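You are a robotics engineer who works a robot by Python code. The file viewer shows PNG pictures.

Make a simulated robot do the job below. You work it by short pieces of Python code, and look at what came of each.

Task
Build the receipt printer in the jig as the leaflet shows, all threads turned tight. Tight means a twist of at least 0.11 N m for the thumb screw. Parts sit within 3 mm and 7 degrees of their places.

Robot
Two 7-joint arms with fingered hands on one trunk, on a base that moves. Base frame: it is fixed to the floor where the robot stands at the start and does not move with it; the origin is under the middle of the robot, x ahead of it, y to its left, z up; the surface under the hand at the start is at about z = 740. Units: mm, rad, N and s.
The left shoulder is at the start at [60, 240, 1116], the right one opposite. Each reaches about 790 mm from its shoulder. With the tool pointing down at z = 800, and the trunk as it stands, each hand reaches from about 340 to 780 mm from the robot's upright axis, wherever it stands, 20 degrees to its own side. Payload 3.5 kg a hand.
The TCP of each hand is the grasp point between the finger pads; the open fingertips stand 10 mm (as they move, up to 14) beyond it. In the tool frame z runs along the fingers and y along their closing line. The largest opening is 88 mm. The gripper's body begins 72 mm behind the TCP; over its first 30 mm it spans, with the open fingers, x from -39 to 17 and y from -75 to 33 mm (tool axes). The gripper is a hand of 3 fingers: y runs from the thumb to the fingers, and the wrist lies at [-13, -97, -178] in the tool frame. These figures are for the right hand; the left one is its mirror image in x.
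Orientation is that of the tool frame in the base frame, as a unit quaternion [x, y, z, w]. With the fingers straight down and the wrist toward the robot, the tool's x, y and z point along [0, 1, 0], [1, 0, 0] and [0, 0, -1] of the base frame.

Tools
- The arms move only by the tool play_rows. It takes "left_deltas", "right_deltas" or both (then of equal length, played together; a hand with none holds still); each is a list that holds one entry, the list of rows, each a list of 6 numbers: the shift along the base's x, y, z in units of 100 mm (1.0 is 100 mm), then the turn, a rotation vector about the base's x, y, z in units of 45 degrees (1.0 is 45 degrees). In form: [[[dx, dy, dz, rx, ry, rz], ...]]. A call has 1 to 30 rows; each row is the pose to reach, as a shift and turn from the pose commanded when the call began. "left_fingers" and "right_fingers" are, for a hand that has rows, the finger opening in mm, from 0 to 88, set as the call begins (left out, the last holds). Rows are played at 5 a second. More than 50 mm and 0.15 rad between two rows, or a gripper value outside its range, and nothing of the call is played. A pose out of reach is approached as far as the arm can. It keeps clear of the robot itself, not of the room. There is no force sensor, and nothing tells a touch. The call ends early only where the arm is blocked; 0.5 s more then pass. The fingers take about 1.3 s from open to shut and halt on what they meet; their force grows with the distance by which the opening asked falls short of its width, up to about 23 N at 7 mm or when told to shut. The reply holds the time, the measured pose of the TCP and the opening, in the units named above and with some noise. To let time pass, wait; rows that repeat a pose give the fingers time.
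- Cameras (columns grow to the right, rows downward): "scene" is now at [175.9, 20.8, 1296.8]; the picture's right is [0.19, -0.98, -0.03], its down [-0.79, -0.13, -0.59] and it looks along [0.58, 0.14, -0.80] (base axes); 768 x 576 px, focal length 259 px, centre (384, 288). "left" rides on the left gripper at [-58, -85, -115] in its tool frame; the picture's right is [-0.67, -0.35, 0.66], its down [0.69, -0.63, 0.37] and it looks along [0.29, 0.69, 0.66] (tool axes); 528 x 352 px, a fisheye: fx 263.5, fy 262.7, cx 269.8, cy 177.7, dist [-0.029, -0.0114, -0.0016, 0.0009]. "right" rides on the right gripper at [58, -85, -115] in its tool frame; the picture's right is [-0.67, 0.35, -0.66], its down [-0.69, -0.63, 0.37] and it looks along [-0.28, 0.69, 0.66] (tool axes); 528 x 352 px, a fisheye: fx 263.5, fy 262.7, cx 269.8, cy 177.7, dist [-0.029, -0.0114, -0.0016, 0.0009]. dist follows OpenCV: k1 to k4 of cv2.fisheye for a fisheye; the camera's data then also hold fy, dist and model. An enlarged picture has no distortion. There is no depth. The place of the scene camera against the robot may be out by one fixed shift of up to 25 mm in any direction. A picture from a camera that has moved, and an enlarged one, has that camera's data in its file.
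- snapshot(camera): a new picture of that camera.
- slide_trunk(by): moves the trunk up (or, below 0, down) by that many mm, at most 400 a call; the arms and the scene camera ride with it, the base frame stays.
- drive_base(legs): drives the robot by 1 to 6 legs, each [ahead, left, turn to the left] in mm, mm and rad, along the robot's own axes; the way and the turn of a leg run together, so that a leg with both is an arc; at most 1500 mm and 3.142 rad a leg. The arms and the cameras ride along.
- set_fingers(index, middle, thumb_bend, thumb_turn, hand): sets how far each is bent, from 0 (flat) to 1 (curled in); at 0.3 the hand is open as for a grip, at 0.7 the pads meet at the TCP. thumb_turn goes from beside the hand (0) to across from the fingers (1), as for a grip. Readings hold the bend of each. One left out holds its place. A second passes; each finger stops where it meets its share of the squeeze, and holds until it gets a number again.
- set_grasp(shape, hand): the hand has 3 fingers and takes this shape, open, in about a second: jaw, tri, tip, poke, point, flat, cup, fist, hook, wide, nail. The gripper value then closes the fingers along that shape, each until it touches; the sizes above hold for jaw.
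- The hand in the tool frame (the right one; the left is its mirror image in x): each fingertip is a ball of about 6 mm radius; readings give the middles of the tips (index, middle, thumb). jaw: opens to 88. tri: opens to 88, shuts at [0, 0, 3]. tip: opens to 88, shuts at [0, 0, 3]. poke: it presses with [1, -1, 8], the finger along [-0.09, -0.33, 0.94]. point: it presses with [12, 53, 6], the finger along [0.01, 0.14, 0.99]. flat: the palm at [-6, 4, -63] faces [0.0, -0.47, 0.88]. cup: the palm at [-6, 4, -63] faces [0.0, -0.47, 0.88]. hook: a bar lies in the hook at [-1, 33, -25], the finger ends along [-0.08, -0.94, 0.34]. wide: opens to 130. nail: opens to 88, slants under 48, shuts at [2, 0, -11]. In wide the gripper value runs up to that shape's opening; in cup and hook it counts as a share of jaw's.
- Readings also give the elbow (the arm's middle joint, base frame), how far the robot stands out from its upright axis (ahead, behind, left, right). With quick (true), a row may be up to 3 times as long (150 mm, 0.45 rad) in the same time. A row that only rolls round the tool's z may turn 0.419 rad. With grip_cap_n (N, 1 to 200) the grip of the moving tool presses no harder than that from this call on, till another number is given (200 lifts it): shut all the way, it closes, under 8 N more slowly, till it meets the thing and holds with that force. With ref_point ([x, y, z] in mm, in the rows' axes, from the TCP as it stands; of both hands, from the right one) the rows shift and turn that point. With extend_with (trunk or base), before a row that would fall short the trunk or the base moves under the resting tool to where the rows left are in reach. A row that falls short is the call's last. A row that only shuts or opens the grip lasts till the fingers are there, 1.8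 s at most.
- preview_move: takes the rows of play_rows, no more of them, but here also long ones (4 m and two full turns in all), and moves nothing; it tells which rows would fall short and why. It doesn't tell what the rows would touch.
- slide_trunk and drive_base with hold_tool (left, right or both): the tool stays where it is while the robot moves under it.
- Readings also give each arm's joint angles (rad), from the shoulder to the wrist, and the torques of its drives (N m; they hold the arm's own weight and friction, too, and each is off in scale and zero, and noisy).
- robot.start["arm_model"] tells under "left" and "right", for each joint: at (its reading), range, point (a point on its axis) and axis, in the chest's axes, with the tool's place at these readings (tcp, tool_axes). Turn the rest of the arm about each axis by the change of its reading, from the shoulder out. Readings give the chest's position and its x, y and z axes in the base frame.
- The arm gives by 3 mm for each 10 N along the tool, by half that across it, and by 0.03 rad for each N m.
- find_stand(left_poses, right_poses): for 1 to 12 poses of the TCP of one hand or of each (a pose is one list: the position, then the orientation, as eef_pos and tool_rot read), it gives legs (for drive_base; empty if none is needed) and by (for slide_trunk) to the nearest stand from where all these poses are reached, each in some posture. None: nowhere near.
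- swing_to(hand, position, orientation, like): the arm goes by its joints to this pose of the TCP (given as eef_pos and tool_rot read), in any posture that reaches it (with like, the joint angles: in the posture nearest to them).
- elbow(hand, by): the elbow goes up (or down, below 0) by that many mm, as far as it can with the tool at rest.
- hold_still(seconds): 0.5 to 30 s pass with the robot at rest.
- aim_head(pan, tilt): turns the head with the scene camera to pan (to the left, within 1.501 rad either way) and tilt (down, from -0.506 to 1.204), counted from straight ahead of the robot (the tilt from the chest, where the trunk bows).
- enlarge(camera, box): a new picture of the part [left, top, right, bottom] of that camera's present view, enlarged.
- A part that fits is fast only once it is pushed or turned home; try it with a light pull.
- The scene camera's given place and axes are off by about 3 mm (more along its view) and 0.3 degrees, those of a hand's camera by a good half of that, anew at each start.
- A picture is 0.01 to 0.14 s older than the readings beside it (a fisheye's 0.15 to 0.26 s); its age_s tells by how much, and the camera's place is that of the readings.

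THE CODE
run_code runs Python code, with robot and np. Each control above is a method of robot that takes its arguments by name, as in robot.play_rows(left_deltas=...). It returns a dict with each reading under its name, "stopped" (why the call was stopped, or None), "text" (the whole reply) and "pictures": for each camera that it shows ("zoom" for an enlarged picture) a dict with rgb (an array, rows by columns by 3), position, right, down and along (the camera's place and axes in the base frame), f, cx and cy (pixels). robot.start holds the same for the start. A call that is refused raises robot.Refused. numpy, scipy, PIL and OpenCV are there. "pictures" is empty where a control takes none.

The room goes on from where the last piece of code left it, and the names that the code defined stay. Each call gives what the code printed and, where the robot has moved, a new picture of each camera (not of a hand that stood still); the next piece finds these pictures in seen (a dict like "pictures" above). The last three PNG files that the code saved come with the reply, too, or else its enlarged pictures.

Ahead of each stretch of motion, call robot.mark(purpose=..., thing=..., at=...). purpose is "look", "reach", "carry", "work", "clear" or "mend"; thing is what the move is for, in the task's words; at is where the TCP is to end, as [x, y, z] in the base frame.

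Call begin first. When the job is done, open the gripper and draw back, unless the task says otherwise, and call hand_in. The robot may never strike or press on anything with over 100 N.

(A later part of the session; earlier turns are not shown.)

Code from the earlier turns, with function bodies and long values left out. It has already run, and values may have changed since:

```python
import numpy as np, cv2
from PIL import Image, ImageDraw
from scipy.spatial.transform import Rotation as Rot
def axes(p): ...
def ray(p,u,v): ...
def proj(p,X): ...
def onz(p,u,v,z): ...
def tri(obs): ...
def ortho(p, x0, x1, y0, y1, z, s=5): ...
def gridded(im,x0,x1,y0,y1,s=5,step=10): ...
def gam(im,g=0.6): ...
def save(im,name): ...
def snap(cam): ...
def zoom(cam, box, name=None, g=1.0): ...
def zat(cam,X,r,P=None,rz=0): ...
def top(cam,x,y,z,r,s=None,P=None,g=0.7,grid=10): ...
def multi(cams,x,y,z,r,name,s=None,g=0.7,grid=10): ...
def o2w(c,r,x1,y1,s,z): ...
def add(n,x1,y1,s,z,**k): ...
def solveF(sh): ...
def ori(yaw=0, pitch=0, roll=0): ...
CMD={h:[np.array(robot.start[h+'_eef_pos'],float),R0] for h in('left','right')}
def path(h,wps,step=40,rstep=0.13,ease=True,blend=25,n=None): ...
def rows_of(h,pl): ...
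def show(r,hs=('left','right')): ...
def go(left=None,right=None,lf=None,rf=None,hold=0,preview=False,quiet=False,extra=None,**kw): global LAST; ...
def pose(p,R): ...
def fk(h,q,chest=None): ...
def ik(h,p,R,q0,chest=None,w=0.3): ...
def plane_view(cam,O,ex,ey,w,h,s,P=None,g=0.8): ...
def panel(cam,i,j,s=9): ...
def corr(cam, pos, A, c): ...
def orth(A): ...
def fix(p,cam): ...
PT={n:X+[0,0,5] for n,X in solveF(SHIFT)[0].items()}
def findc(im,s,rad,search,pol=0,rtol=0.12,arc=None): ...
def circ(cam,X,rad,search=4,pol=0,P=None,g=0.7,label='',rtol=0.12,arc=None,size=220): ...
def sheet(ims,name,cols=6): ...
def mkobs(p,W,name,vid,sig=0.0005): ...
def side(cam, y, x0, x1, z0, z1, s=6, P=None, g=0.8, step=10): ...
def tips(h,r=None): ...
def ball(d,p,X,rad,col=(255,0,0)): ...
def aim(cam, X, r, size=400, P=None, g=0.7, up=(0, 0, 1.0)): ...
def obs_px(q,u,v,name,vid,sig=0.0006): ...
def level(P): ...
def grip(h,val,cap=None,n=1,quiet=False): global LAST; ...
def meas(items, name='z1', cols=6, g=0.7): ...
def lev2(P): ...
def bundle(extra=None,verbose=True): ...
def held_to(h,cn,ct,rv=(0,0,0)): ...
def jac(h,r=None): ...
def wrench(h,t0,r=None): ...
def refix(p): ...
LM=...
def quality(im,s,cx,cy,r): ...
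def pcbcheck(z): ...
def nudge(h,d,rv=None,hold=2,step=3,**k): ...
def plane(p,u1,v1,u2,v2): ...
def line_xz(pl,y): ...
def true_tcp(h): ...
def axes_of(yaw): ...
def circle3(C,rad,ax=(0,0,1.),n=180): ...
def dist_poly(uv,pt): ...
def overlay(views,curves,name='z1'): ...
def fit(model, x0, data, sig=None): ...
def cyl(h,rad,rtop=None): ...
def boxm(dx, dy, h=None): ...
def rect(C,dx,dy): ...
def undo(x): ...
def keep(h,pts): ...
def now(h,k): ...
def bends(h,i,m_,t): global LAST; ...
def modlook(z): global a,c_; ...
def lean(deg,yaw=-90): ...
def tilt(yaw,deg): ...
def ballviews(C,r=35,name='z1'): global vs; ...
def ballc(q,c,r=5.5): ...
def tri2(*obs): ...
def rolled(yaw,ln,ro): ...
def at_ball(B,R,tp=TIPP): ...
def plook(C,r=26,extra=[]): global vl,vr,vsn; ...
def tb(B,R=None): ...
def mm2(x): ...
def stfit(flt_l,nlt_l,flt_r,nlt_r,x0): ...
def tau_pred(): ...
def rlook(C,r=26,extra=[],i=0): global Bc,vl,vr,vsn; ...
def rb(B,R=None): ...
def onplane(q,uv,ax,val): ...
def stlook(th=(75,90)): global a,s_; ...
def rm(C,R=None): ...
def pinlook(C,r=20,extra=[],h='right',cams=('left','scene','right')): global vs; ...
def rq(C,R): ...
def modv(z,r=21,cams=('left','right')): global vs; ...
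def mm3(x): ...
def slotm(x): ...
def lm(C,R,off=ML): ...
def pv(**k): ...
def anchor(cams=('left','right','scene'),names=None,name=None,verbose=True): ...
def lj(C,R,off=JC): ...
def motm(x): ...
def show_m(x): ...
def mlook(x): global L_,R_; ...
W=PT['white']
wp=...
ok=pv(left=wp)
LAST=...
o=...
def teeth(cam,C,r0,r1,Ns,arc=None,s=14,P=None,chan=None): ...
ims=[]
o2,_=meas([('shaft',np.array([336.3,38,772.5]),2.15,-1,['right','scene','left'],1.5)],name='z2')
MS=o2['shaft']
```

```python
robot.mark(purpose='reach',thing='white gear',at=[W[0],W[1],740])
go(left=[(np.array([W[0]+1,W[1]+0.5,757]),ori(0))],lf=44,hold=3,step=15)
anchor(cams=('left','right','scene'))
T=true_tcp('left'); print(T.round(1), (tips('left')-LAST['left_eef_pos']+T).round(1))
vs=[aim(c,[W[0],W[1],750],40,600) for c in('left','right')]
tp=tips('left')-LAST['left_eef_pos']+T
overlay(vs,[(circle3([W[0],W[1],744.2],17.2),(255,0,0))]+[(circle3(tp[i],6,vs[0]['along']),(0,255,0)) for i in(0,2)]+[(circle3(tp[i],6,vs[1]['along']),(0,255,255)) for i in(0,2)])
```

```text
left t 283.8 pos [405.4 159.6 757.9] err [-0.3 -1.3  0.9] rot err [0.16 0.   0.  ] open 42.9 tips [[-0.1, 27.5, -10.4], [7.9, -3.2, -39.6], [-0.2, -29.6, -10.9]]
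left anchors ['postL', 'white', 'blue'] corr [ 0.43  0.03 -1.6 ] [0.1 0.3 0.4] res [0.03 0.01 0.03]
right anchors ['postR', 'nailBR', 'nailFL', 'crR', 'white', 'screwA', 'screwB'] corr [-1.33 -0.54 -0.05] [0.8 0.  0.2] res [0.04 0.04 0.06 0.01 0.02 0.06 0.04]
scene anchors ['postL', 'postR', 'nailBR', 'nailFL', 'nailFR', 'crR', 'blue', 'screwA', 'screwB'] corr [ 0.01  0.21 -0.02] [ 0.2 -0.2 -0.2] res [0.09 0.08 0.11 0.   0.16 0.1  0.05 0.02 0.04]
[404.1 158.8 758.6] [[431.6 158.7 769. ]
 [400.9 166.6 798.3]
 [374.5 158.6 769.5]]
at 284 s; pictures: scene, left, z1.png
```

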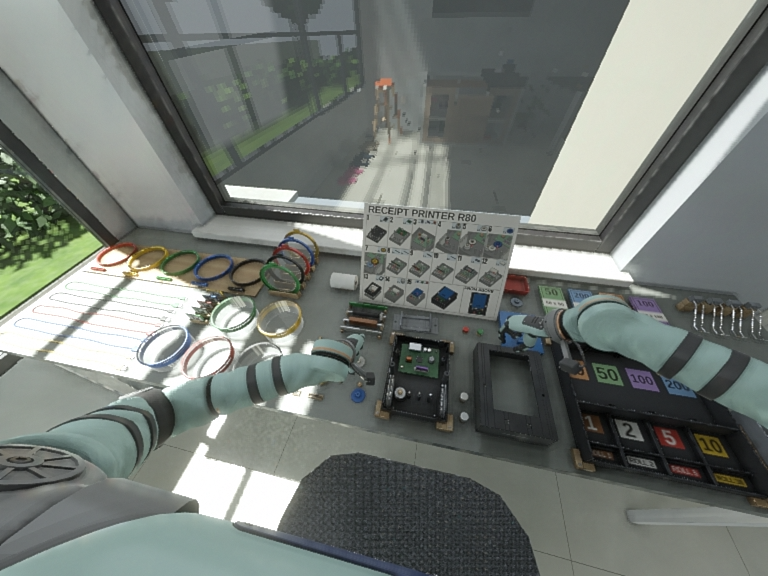

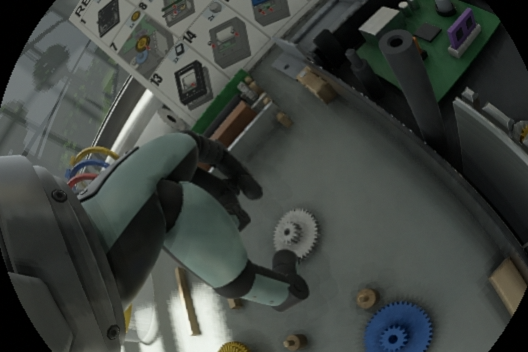

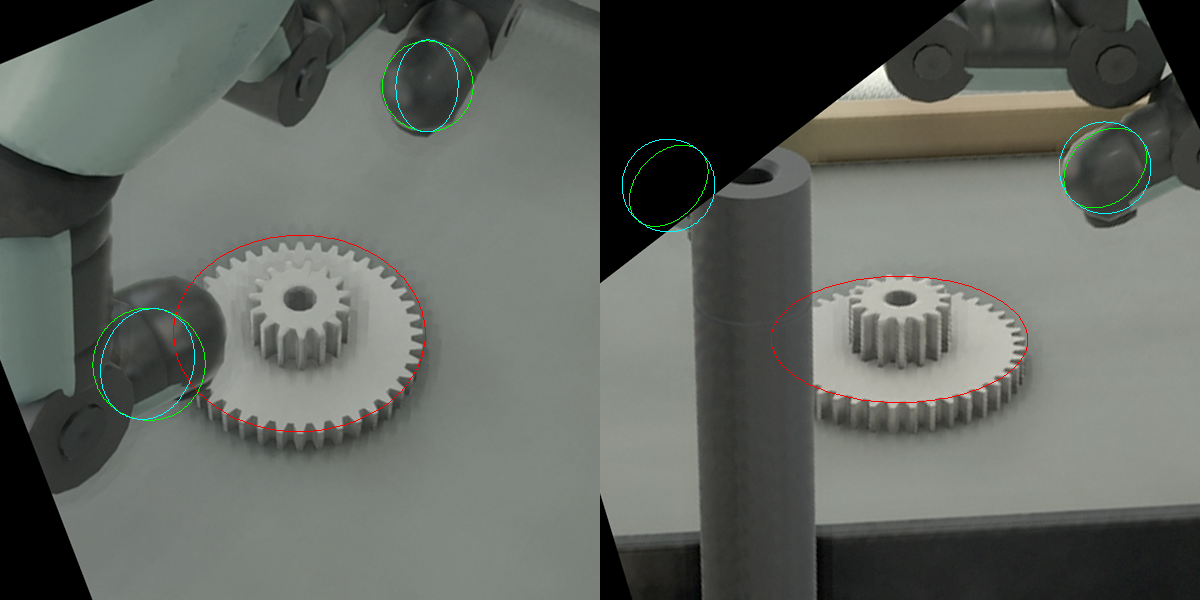

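```python
go(left=[(CMD['left'][0]+[1.0,2.0,-15.5],ori(0))],lf=21,hold=3,step=8)
def tipview(h,C,r=25,cams=('left','right'),curves=(),size=600,name='z1',balls=(0,2)):
    global vs
    T=true_tcp(h); tp=tips(h)-LAST[h+'_eef_pos']+T; print('true tcp',T.round(1),'tips',tp[list(balls)].round(1).tolist())
    vs=[aim(c,C,r,size) for c in cams]; ims=[]
    for q in vs:
        I=Image.fromarray(q['rgb']); d=ImageDraw.Draw(I)
        for cv,col in list(curves)+[(circle3(tp[i],5.7,q['along']),(0,255,0)) for i in balls]: d.line([tuple(u) for u in proj(q,np.asarray(cv,float))],fill=col)
        ims.append(np.array(I))
    save(np.hstack(ims),name); return tp
anchor()
tp=tipview('left',[W[0],W[1],749],25,curves=[(circle3([W[0],W[1],743.4],17.0),(255,0,0)),(circle3(W,6.8),(255,0,0))])
```

```text
left t 285.5 pos [405.9 163.7 742. ] err [-0.8  0.8  0.5] rot err [0.16 0.   0.  ] open 21.4 tips [[-2.3, 15.7, -10.6], [7.0, -2.4, -39.0], [-0.9, -17.7, -12.0]]
left anchors ['white', 'blue'] corr [-0.48 -1.45 -0.94] [ 0.5 -0.1  0.2] res [0.05 0.04]
right anchors ['postR', 'nailBR', 'nailFL', 'nailFR', 'crR', 'white', 'screwA', 'screwB'] corr [-1.33 -0.4  -0.16] [0.6 0.1 0.2] res [0.03 0.06 0.1  0.11 0.04 0.02 0.05 0.04]
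scene anchors ['postL', 'postR', 'nailBR', 'nailFL', 'nailFR', 'crR', 'blue', 'screwA', 'screwB'] corr [ 0.04  0.23 -0.04] [ 0.3 -0.2 -0.2] res [0.11 0.07 0.12 0.02 0.14 0.12 0.06 0.02 0.03]
true tcp [406.4 162.7 743.5] tips [[422.1, 160.4, 754.1], [388.7, 161.8, 755.5]]
at 286 s; pictures: scene, left, z1.png
```

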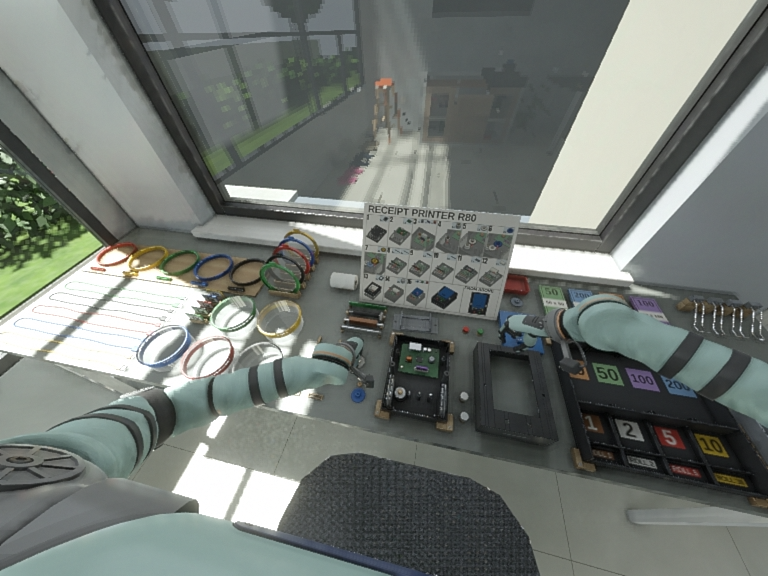

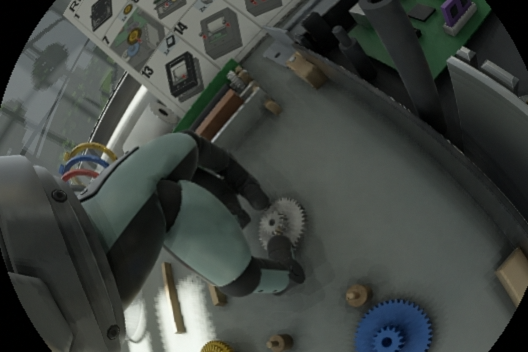

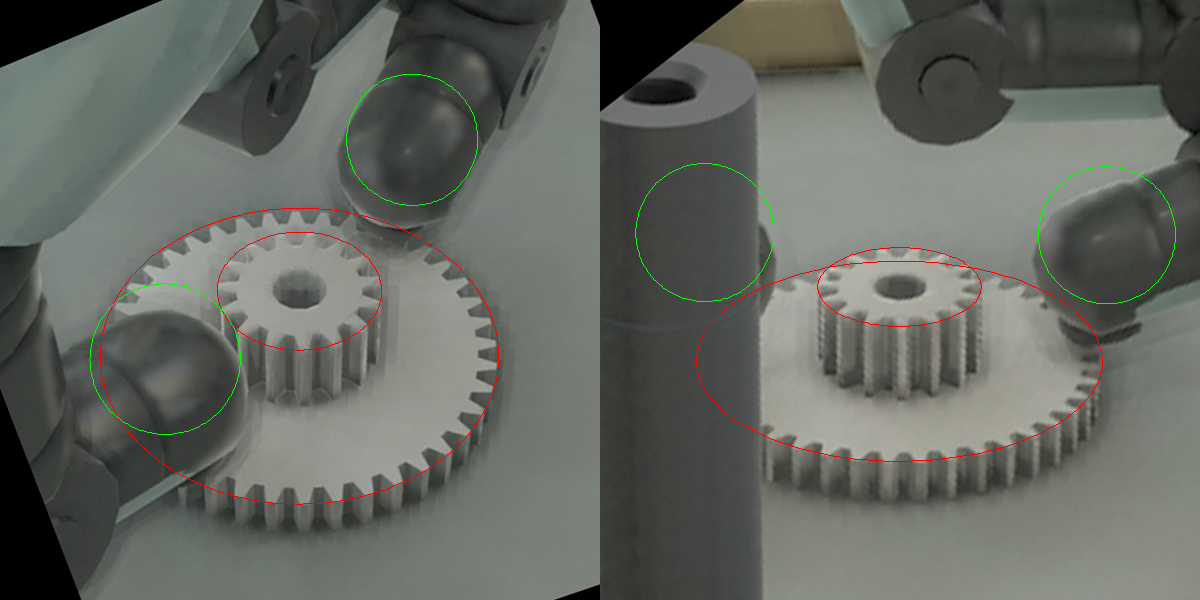

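```python
Bi,e1=tri2((vs[0],(403,163)),(vs[1],(501,255))); Bt,e2=tri2((vs[0],(172,387)),(vs[1],(107,268)))
print(Bi.round(1),e1,Bt.round(1),e2,'mid',((Bi+Bt)/2).round(1))
N1,e=tri2((vs[0],(385,228)),(vs[1],(490,338))); print('nail',N1.round(1),e)
Tt=true_tcp('left'); print(ori(0).inv().apply((Bi+Bt)/2-Tt).round(1), CMD['left'][0])
```

```text
[421.6 160.9 751.8] 0.20707257826010814 [388.8 161.4 752.4] 0.0207816594262356 mid [405.2 161.2 752.1]
nail [421.1 162.1 743.4] 0.025883474200645618
[-1.6 -1.2 -8.6] [406.7414479  162.90727653 741.5       ]
at 286 s; pictures: none, as the robot has not moved
```

```python
t0=np.array(LAST['left_joint torques'])
nudge('left',[-0.5,-0.6,-3.0],hold=1); print(wrench('left',t0))
grip('left',0,cap=5); print(wrench('left',t0))
robot.hold_still(seconds=0.5) if False else None
anchor(names=[k for k in LM if k!='white'])
tp=tipview('left',[W[0],W[1],749],25,curves=[(circle3([W[0],W[1],743.4],17.0),(255,0,0)),(circle3(W,6.8),(255,0,0))])
```

```text
left t 286.2 pos [406.  161.1 739.4] err [-0.2 -1.2  0.9] rot err [0.16 0.   0.  ] open 21.8 tips [[-2.2, 17.0, -10.5], [7.0, -2.4, -39.0], [-1.1, -17.6, -11.7]]
   torques [6.17, 2.99, 3.66, 3.76, -0.29, -0.03, 0.04]
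(array([-0.9 ,  0.96,  2.71, -0.07,  0.09,  0.03]), array([-1. ,  0.6,  2.4]))
left t 287.1 pos [406.  161.2 739.6] err [-0.2 -1.1  1.1] rot err [ 0.24 -0.08  0.  ] open 14.0 tips [[-2.8, 9.4, -11.1], [6.9, -2.2, -39.8], [-2.5, -13.8, -10.8]]
(array([-0.4 ,  0.65,  3.44, -0.04,  0.14,  0.12]), array([-0.6,  0.4,  3. ]))
left anchors ['blue'] corr [ 0.34 -0.87  0.42] [ 0.3  0.  -0.2] res [0.02]
right anchors ['postR', 'nailBR', 'nailFL', 'crR', 'screwA', 'screwB'] corr [-1.33 -0.56 -0.08] [0.5 0.  0.3] res [0.04 0.05 0.04 0.01 0.07 0.06]
scene anchors ['postL', 'postR', 'nailBR', 'nailFL', 'nailFR', 'crR', 'blue', 'screwA', 'screwB'] corr [-0.08  0.23 -0.05] [ 0.3 -0.2 -0.3] res [0.08 0.09 0.12 0.02 0.15 0.11 0.06 0.03 0.03]
true tcp [406.8 160.5 739.4] tips [[416.1, 157.6, 750.5], [392.9, 157.9, 750.2]]
at 287 s; pictures: scene, left, z1.png
```

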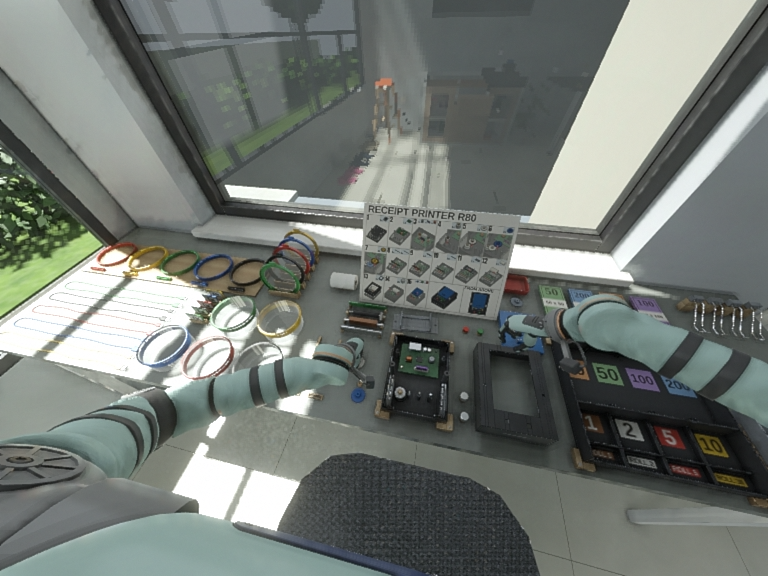

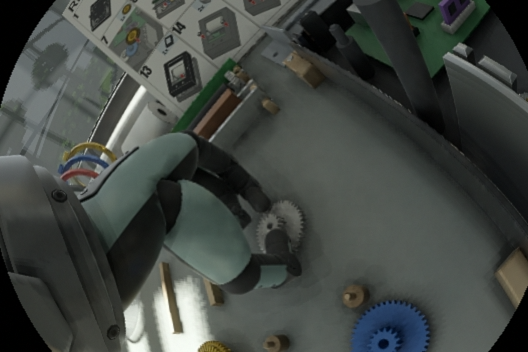

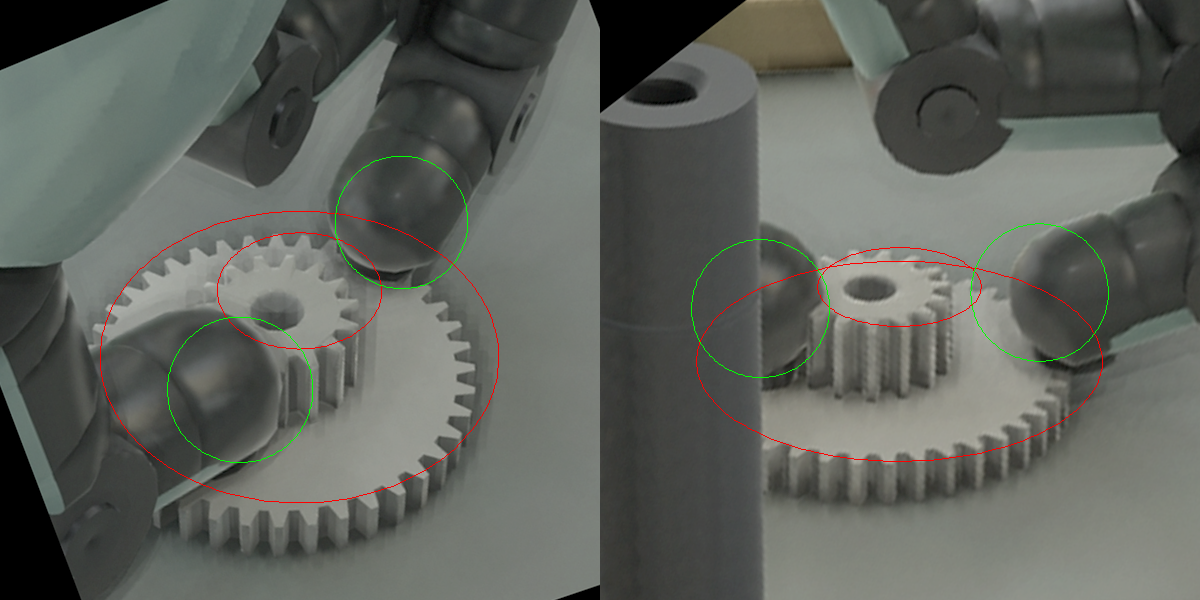

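```python
LM.pop('white',None)
vs=[aim(c,[405,160,748],24,700,g=0.55) for c in('left','right')]
save(np.hstack([q['rgb'] for q in vs]),'z1')
q=aim('scene',[405,160,748],26,600,g=0.6); save(q['rgb'],'z2')
print([v['position'].round(0) for v in vs])
```

```text
[array([320., 102., 852.]), array([ 363., -234.,  968.])]
at 287 s; pictures: z1.png, z2.png
```

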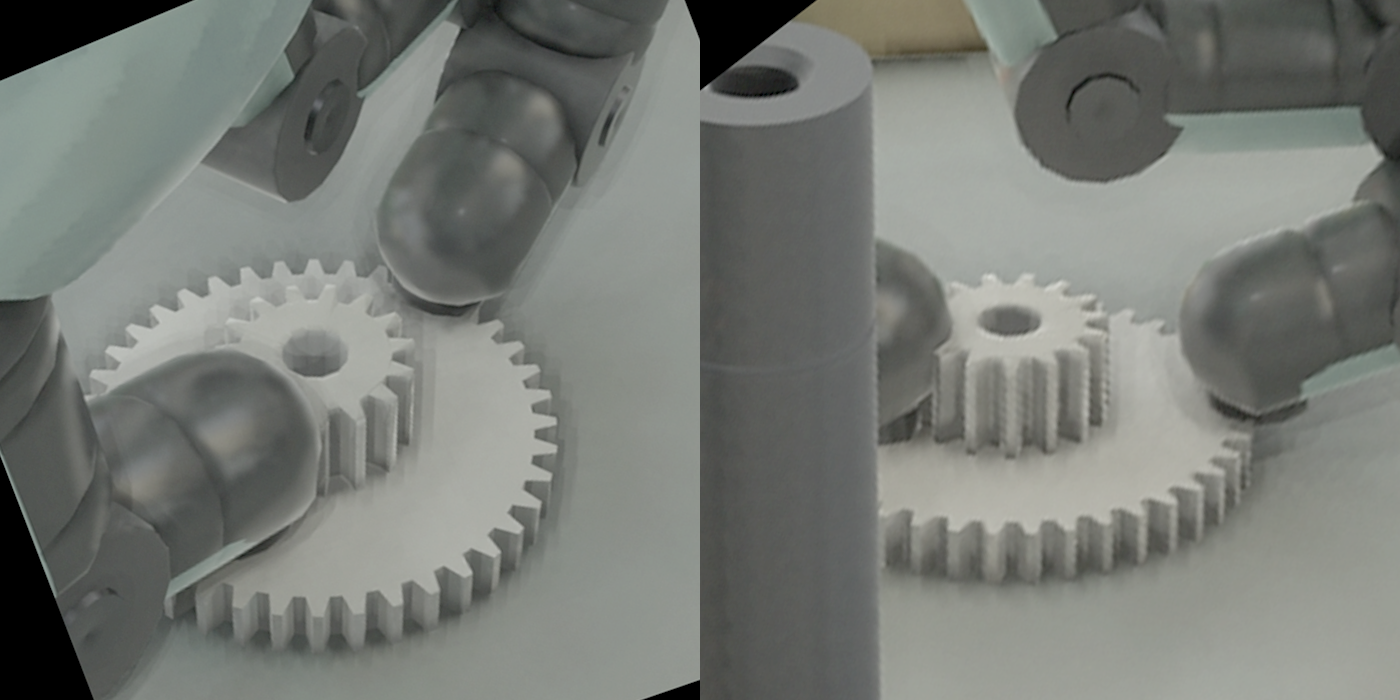

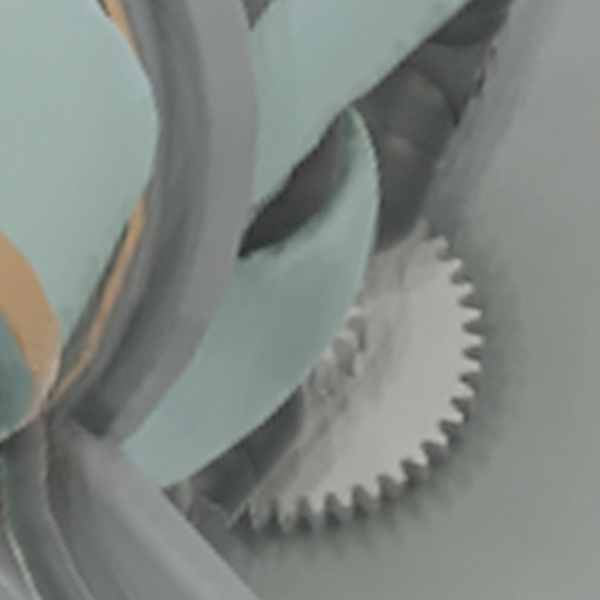

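```python
Bi,e1=tri2((vs[0],(457,222)),(vs[1],(560,325))); Bt,e2=tri2((vs[0],(230,440)),(vs[1],(168,322))); Hc,e3=tri2((vs[0],(315,350)),(vs[1],(308,320)))
print(Bi.round(1),e1,Bt.round(1),e2,'mid',((Bi+Bt)/2).round(1),'hole',Hc.round(1),e3)
d=Hc-(Bi+Bt)/2; d[2]=0; print(d)
c=CMD['left'][0].copy()
robot.mark(purpose='mend',thing='white gear',at=list(c+d+[0,0,1.8]))
go(left=[(c+[0,0,2.0],None),(c+[0,0,2.0]+d*[1,0.7,0],None)],lf=17.5,step=1.6,ease=False,blend=0,hold=2)
anchor(verbose=False)
vs=[aim(c,[403,160,748],24,700,g=0.55) for c in('left','right')]
save(np.hstack([q['rgb'] for q in vs]),'z1'); print(wrench('left',t0))
```

```text
[419.6 160.5 748.7] 0.07661951684672078 [392.4 160.7 750.3] 0.28278300131949413 mid [406.  160.6 749.5] hole [402.2 160.9 749.9] 0.07561208855884873
[-3.8087718   0.27389404  0.        ]
left t 288.5 pos [402.3 162.4 740.3] err [-0.1 -0.1 -0.2] rot err [0.16 0.   0.  ] open 19.5 tips [[-1.5, 14.6, -10.9], [6.9, -2.2, -39.8], [-2.1, -15.2, -12.1]]
(array([-0.73,  1.61,  0.75, -0.31, -0.11, -0.15]), array([-0. ,  0.1,  0.3]))
at 289 s; pictures: scene, left, z1.png
```

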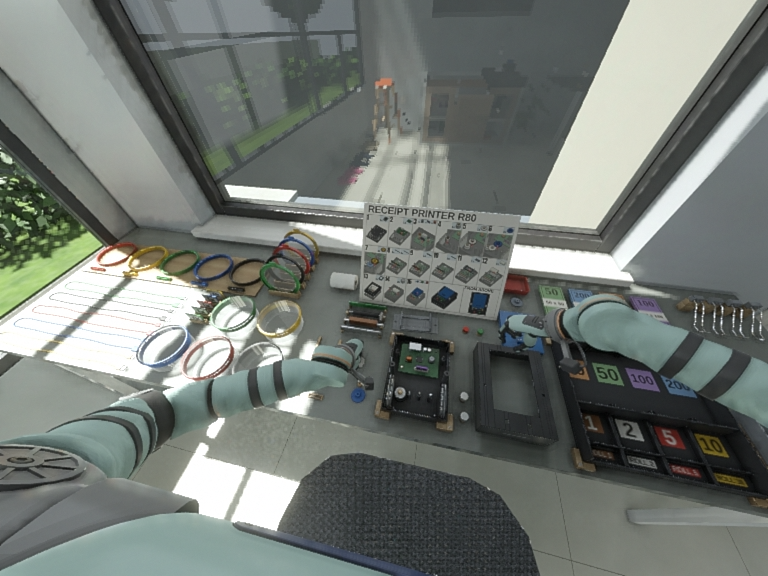

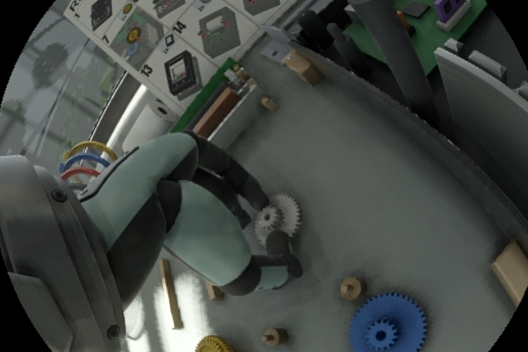

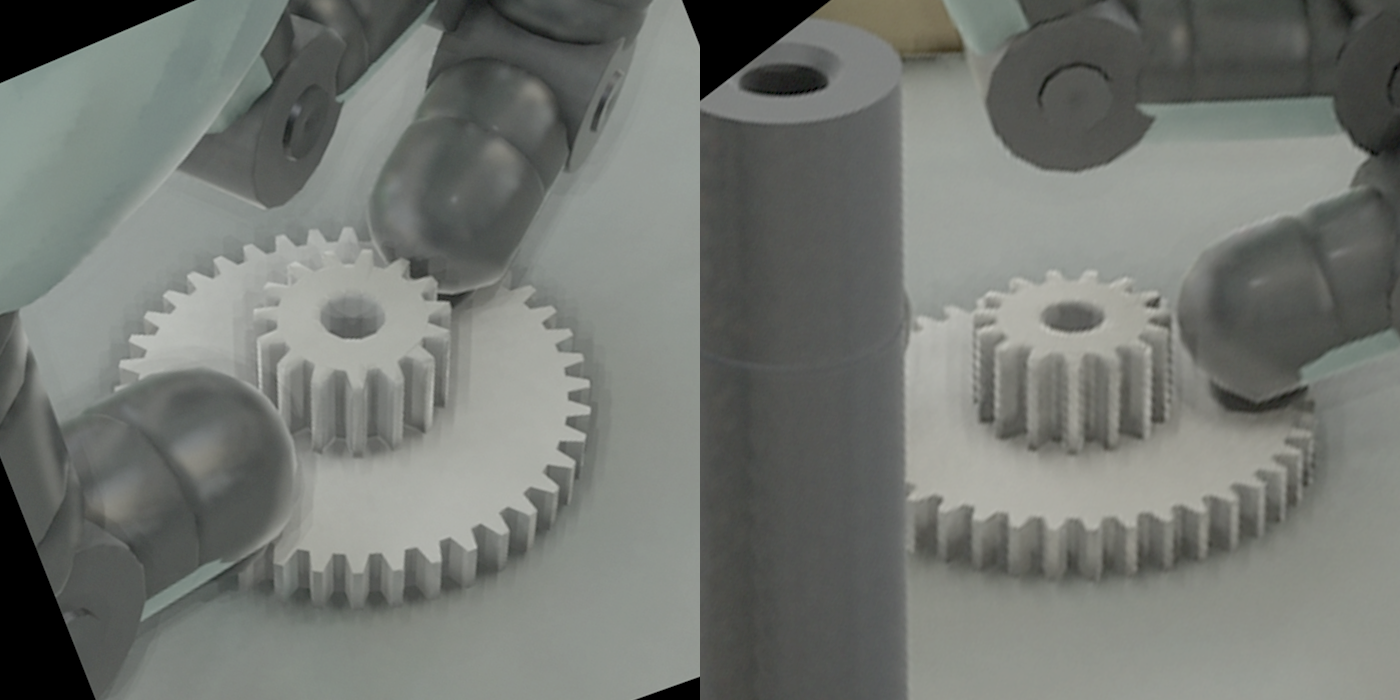

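```python
Bi,e1=tri2((vs[0],(448,212)),(vs[1],(560,315))); Bt,e2=tri2((vs[0],(205,462)),(vs[1],(122,320))); Hc,e3=tri2((vs[0],(352,317)),(vs[1],(372,316)))
print(Bi.round(1),e1,Bt.round(1),e2,'mid',((Bi+Bt)/2).round(1),'hole',Hc.round(1),e3)
robot.mark(purpose='reach',thing='white gear',at=list(CMD['left'][0]))
grip('left',0,cap=5); print(wrench('left',t0))
anchor(verbose=False)
vs=[aim(c,[403,160,748],24,700,g=0.55) for c in('left','right')]
save(np.hstack([q['rgb'] for q in vs]),'z1')
```

```text
[417.7 161.1 749.2] 0.058517660899708994 [387.4 160.7 750.7] 0.07071486162471269 mid [402.5 160.9 750. ] hole [404.5 160.7 749.9] 0.26509290808847175
left t 290.0 pos [402.3 162.3 740.5] err [-0.1 -0.2  0. ] rot err [ 0.24 -0.08  0.  ] open 4.6 tips [[-3.1, 6.9, -10.1], [7.6, -3.0, -43.2], [-1.9, -10.4, -11.4]]
(array([-0.75,  0.81,  1.45, -0.13, -0.04,  0.01]), array([-0.4,  0.2,  1.2]))
at 290 s; pictures: scene, left, z1.png
```

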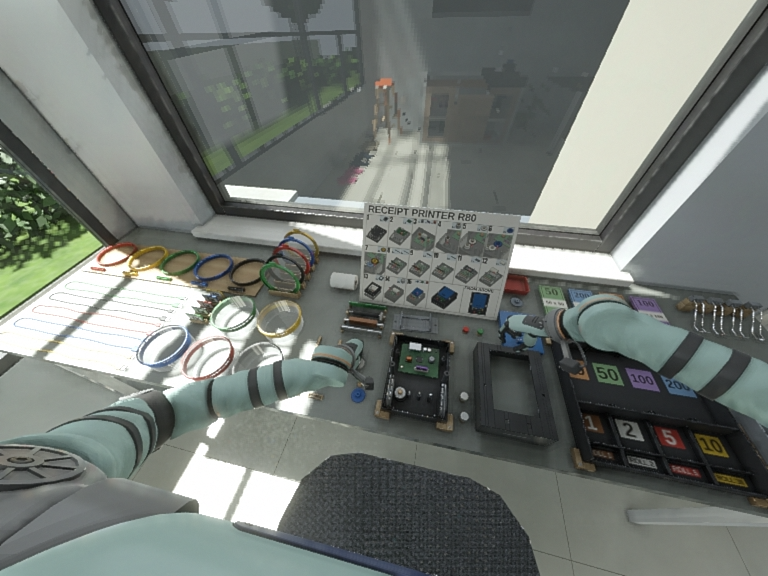

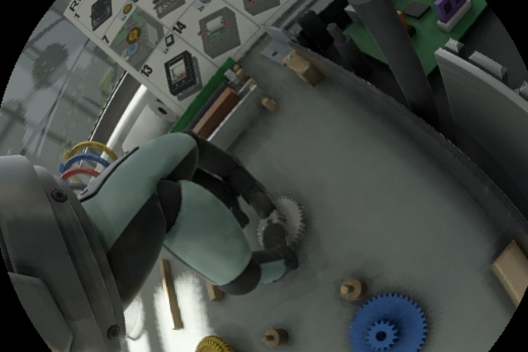

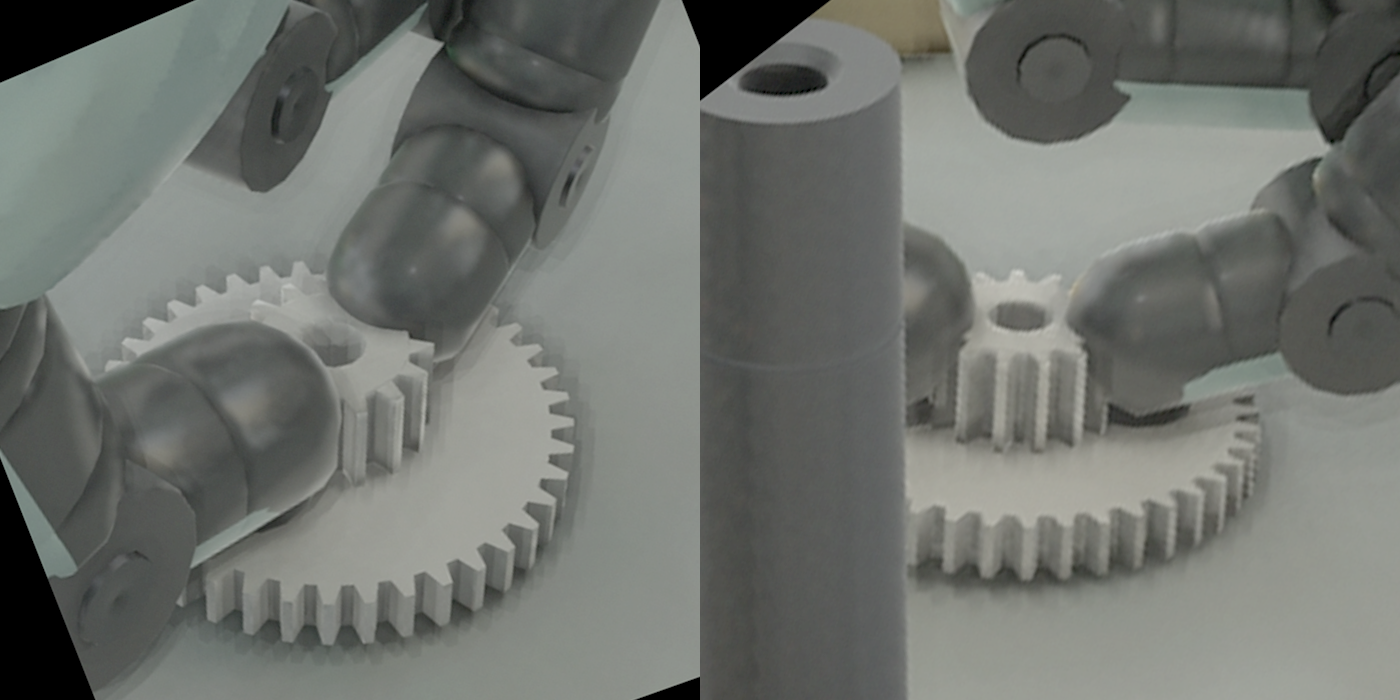

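```python
robot.mark(purpose='carry',thing='white gear',at=[338,18,779])
go(left=[(CMD['left'][0]+[0,0,32],None)],step=8,hold=2)
anchor(verbose=False)
vs=[aim(c,[402.5,161,779],24,700,g=0.55) for c in('left','right')]
save(np.hstack([q['rgb'] for q in vs]),'z1')
```

```text
left t 291.8 pos [401.6 162.2 772.8] err [-0.8 -0.3  0.3] rot err [0.16 0.   0.  ] open 4.7 tips [[-3.1, 6.9, -10.1], [7.6, -3.3, -47.5], [-1.9, -10.4, -11.4]]
at 292 s; pictures: scene, left, z1.png
```

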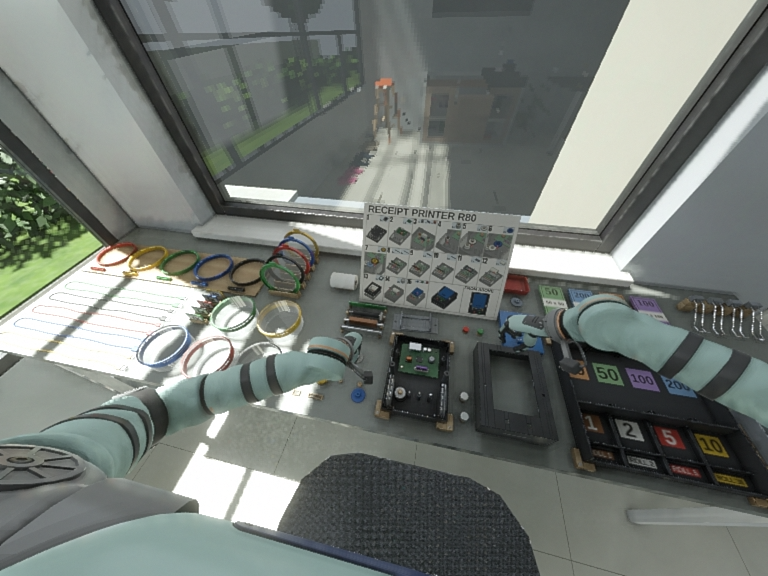

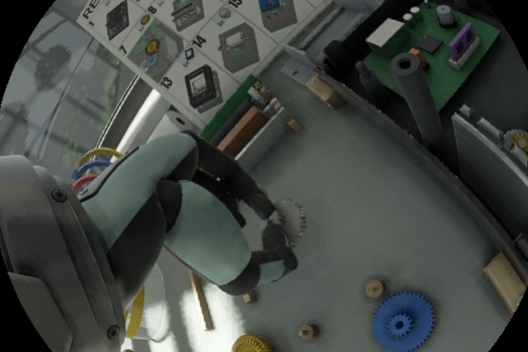

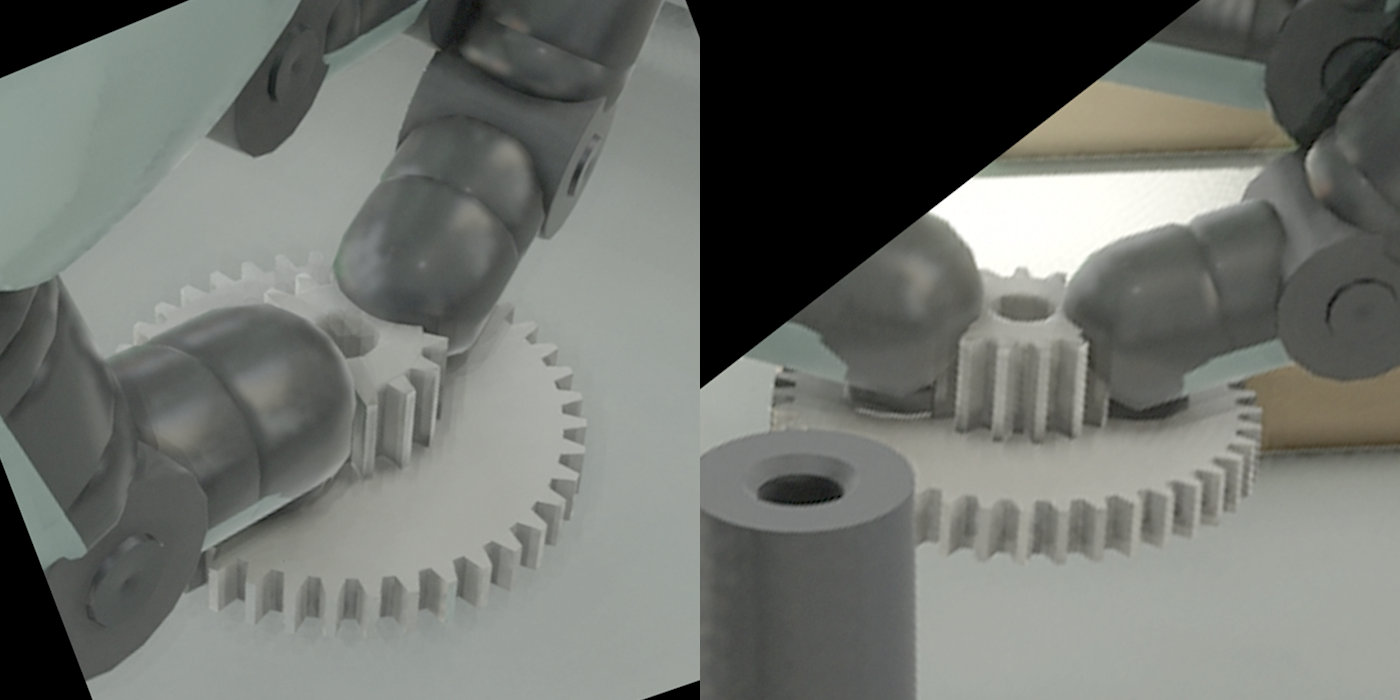

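```python
Hc,e3=tri2((vs[0],(343,334)),(vs[1],(325,306))); print(Hc.round(2),e3)
off=Hc-CMD['left'][0]; print(off)
tgt=PT['ax1']+[0,0,16]-off
wp=[(np.array([398,150,838]),None),(np.array([tgt[0]+2,tgt[1]+8,838]),None),(tgt,None)]
if pv(left=wp):
    robot.mark(purpose='carry',thing='white gear',at=list(tgt))
    go(left=wp,hold=3,step=32)
anchor()
C=PT['ax1']+[0,0,9]
vs=[aim(c,C,24,700,g=0.6) for c in('left','right')]
save(np.hstack([q['rgb'] for q in vs]),'z1')
```

```text
[400.68 160.26 782.63] 0.10882724658178515
[-1.75709729 -2.23955476 10.13056117]
every row is in reach
left t 294.7 pos [338.3  18.2 782.9] err [ 0.2 -0.7 -2. ] rot err [0.16 0.   0.  ] open 3.9 tips [[-3.3, 6.4, -10.0], [6.9, -1.7, -48.7], [-1.8, -10.9, -10.9]]
left anchors ['postR', 'nailFL', 'nailFR', 'crR', 'blue', 'screwA', 'screwB', 'yellow'] corr [-0.66 -0.67 -1.31] [ 0.7 -0.5  0.7] res [0.09 0.12 0.14 0.06 0.11 0.04 0.04 0.02]
right anchors ['postR', 'nailBR', 'nailFR', 'crR', 'screwA', 'screwB'] corr [-1.17 -0.51 -0.44] [ 0.8 -0.5 -0.4] res [0.06 0.06 0.04 0.02 0.02 0.27]
scene anchors ['postL', 'postR', 'nailBR', 'crR', 'screwA', 'screwB', 'yellow'] corr [ 0.01  0.09 -0.09] [ 0.1 -0.3 -0.3] res [0.1  0.07 0.12 0.07 0.03 0.08 0.03]
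at 295 s; pictures: scene, left, z1.png
```

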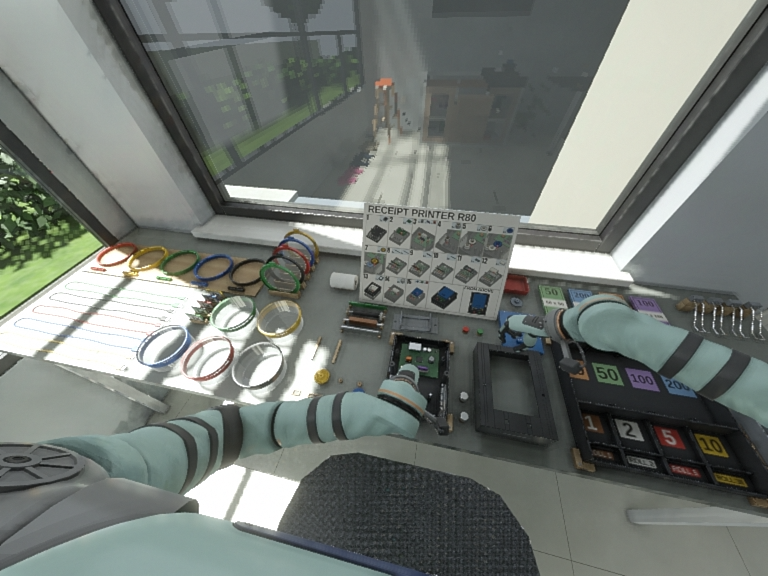

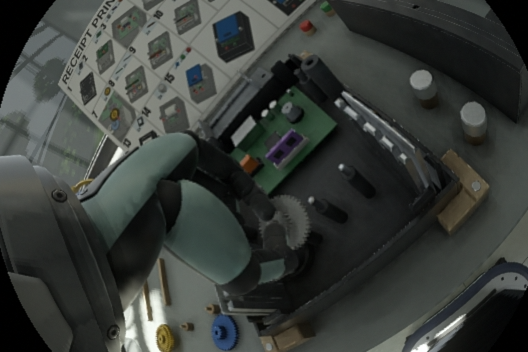

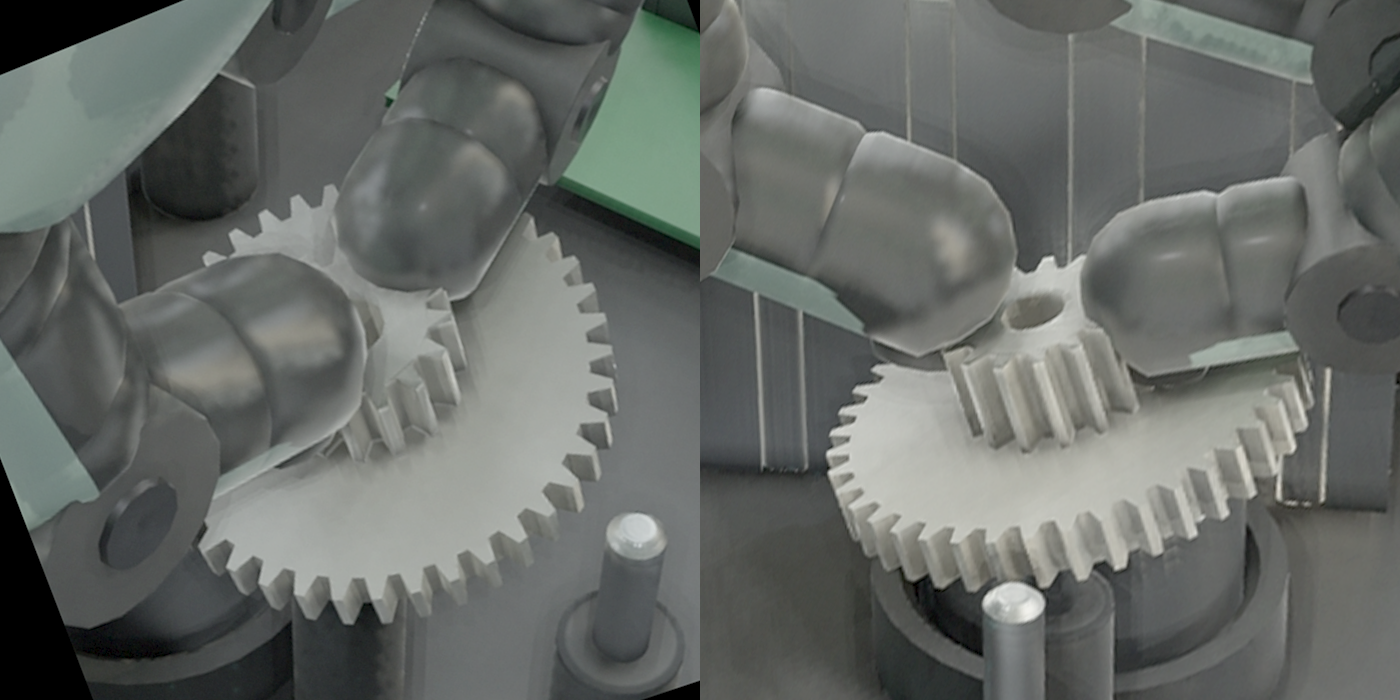

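```python
GP={'white':dict(R=17.05,h1=6.8,h2=10.0,r=6.8,N=41),'blue':dict(R=17.5,h1=7.3,h2=10.5,r=6.8,N=42)}
def gearm(g):
    G=GP[g]
    def m(x):
        C=np.array(x[:3]); a=Rot.from_rotvec(np.radians([x[3],x[4],0])).apply([0,0,1.])
        return dict(c=C,hole=circle3(C,2.25,a),pin=circle3(C,G['r'],a),pinb=circle3(C-a*G['h1'],G['r'],a),top=circle3(C-a*G['h1'],G['R'],a),bot=circle3(C-a*G['h2'],G['R'],a),cb=C-a*G['h2'],a=a)
    return m
L_,R_=vs
m=gearm('white')
x=fit(m,[336,16,792,0,-15],[(R_,'c',[(335,310)]),(L_,'top',[(331,186),(298,196),(263,212),(233,232),(206,258),(578,258),(594,285),(605,316),(608,348),(606,383),(598,420),(580,458),(553,497),(200,545),(225,573),(262,590),(300,597),(340,599),(380,596)]),
 (R_,'top',[(176,369),(156,390),(141,410),(130,432),(127,458),(133,480),(148,503)]),(R_,'bot',[(160,552),(183,566),(212,580),(247,588),(345,586),(383,579),(422,569),(458,554),(493,538),(548,494),(594,450),(608,418)]),(L_,'bot',[(276,609),(312,617),(349,622),(387,622),(424,614),(577,510),(598,476),(611,444),(617,408)])])
M=m(x); print('bottom centre',M['cb'].round(2),'axis',M['a'].round(3))
overlay(vs,[(M[k],(255,0,0)) for k in('hole','pin','top','bot')]+[(np.array([PT['ax1'],PT['ax1']-[0,0,12]]),(0,255,0))])
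```

```text
fit [335.69  16.09 790.99  -1.92 -15.35] res px [  4.   9.  -0.  -0.  -0.  -2.  -5.   4.   3.   1.  -3.  -6.  -8. -11. -12.  -7.   2.   1.  -2.  -4.  -6.  -1.  -0.   1.   2.   1.  -2.  -4.   5.   2.   3.   3.   2.   2.   3.   1.   2.  -5.  -2.
  -4.]
bottom centre [338.33  15.76 781.35] axis [-0.265  0.033  0.964]
at 295 s; pictures: z1.png
```

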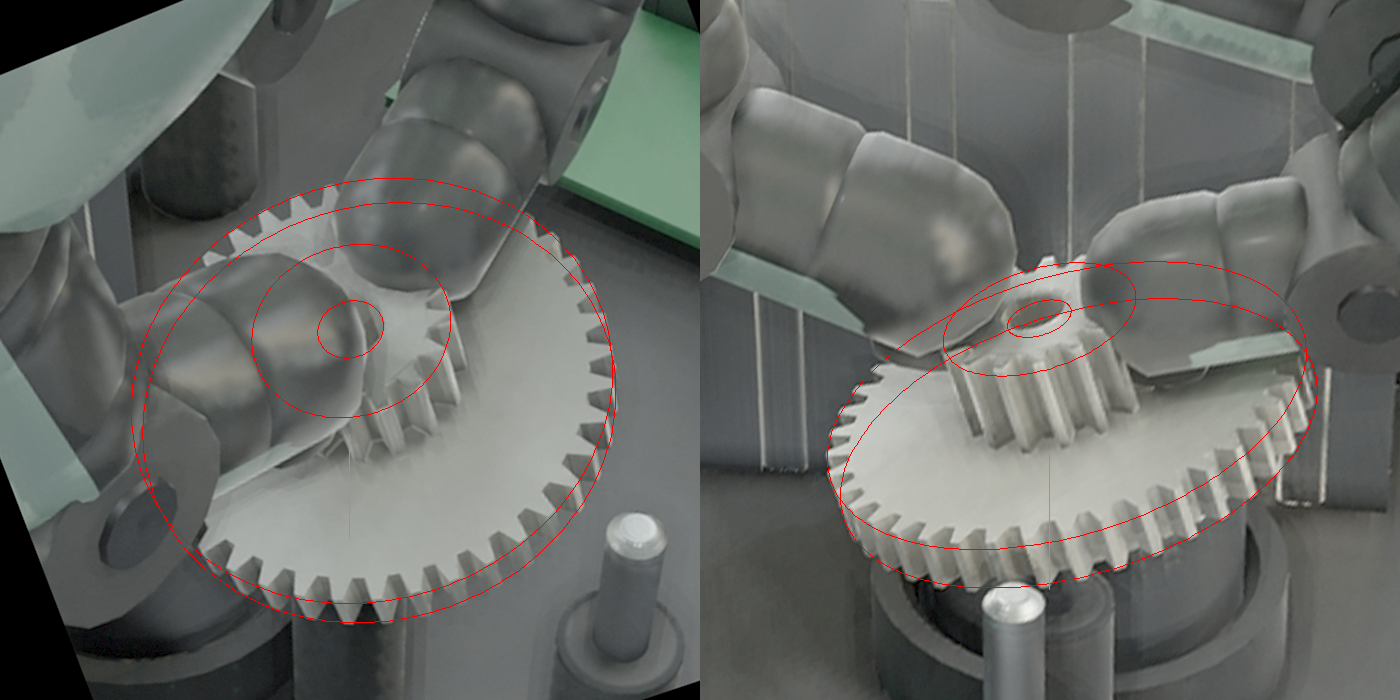

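```python
p,R=held_to('left',M['cb'],PT['ax1']+[0,0,2.6],(1.9,15.3,0))
print(p.round(1),CMD['left'][0].round(1))
if pv(left=[(p,R)],rstep=0.1):
    robot.mark(purpose='carry',thing='white gear',at=list(p))
    go(left=[(p,R)],rstep=0.1,hold=2)
anchor(verbose=False)
vs=[aim(c,PT['ax1']+[0,0,6],24,700,g=0.6) for c in('left','right')]
save(np.hstack([q['rgb'] for q in vs]),'z1')
```

```text
[336.5  19.7 785.3] [338.1  18.9 784.9]
every row is in reach
left t 296.8 pos [337.8  19.5 783.4] err [ 1.3 -0.2 -1.9] rot err [-0.02 -0.1   0.08] open 3.8 tips [[-3.1, 6.0, -11.3], [6.9, -1.7, -48.7], [-1.8, -10.9, -10.9]]
at 297 s; pictures: scene, left, z1.png
```

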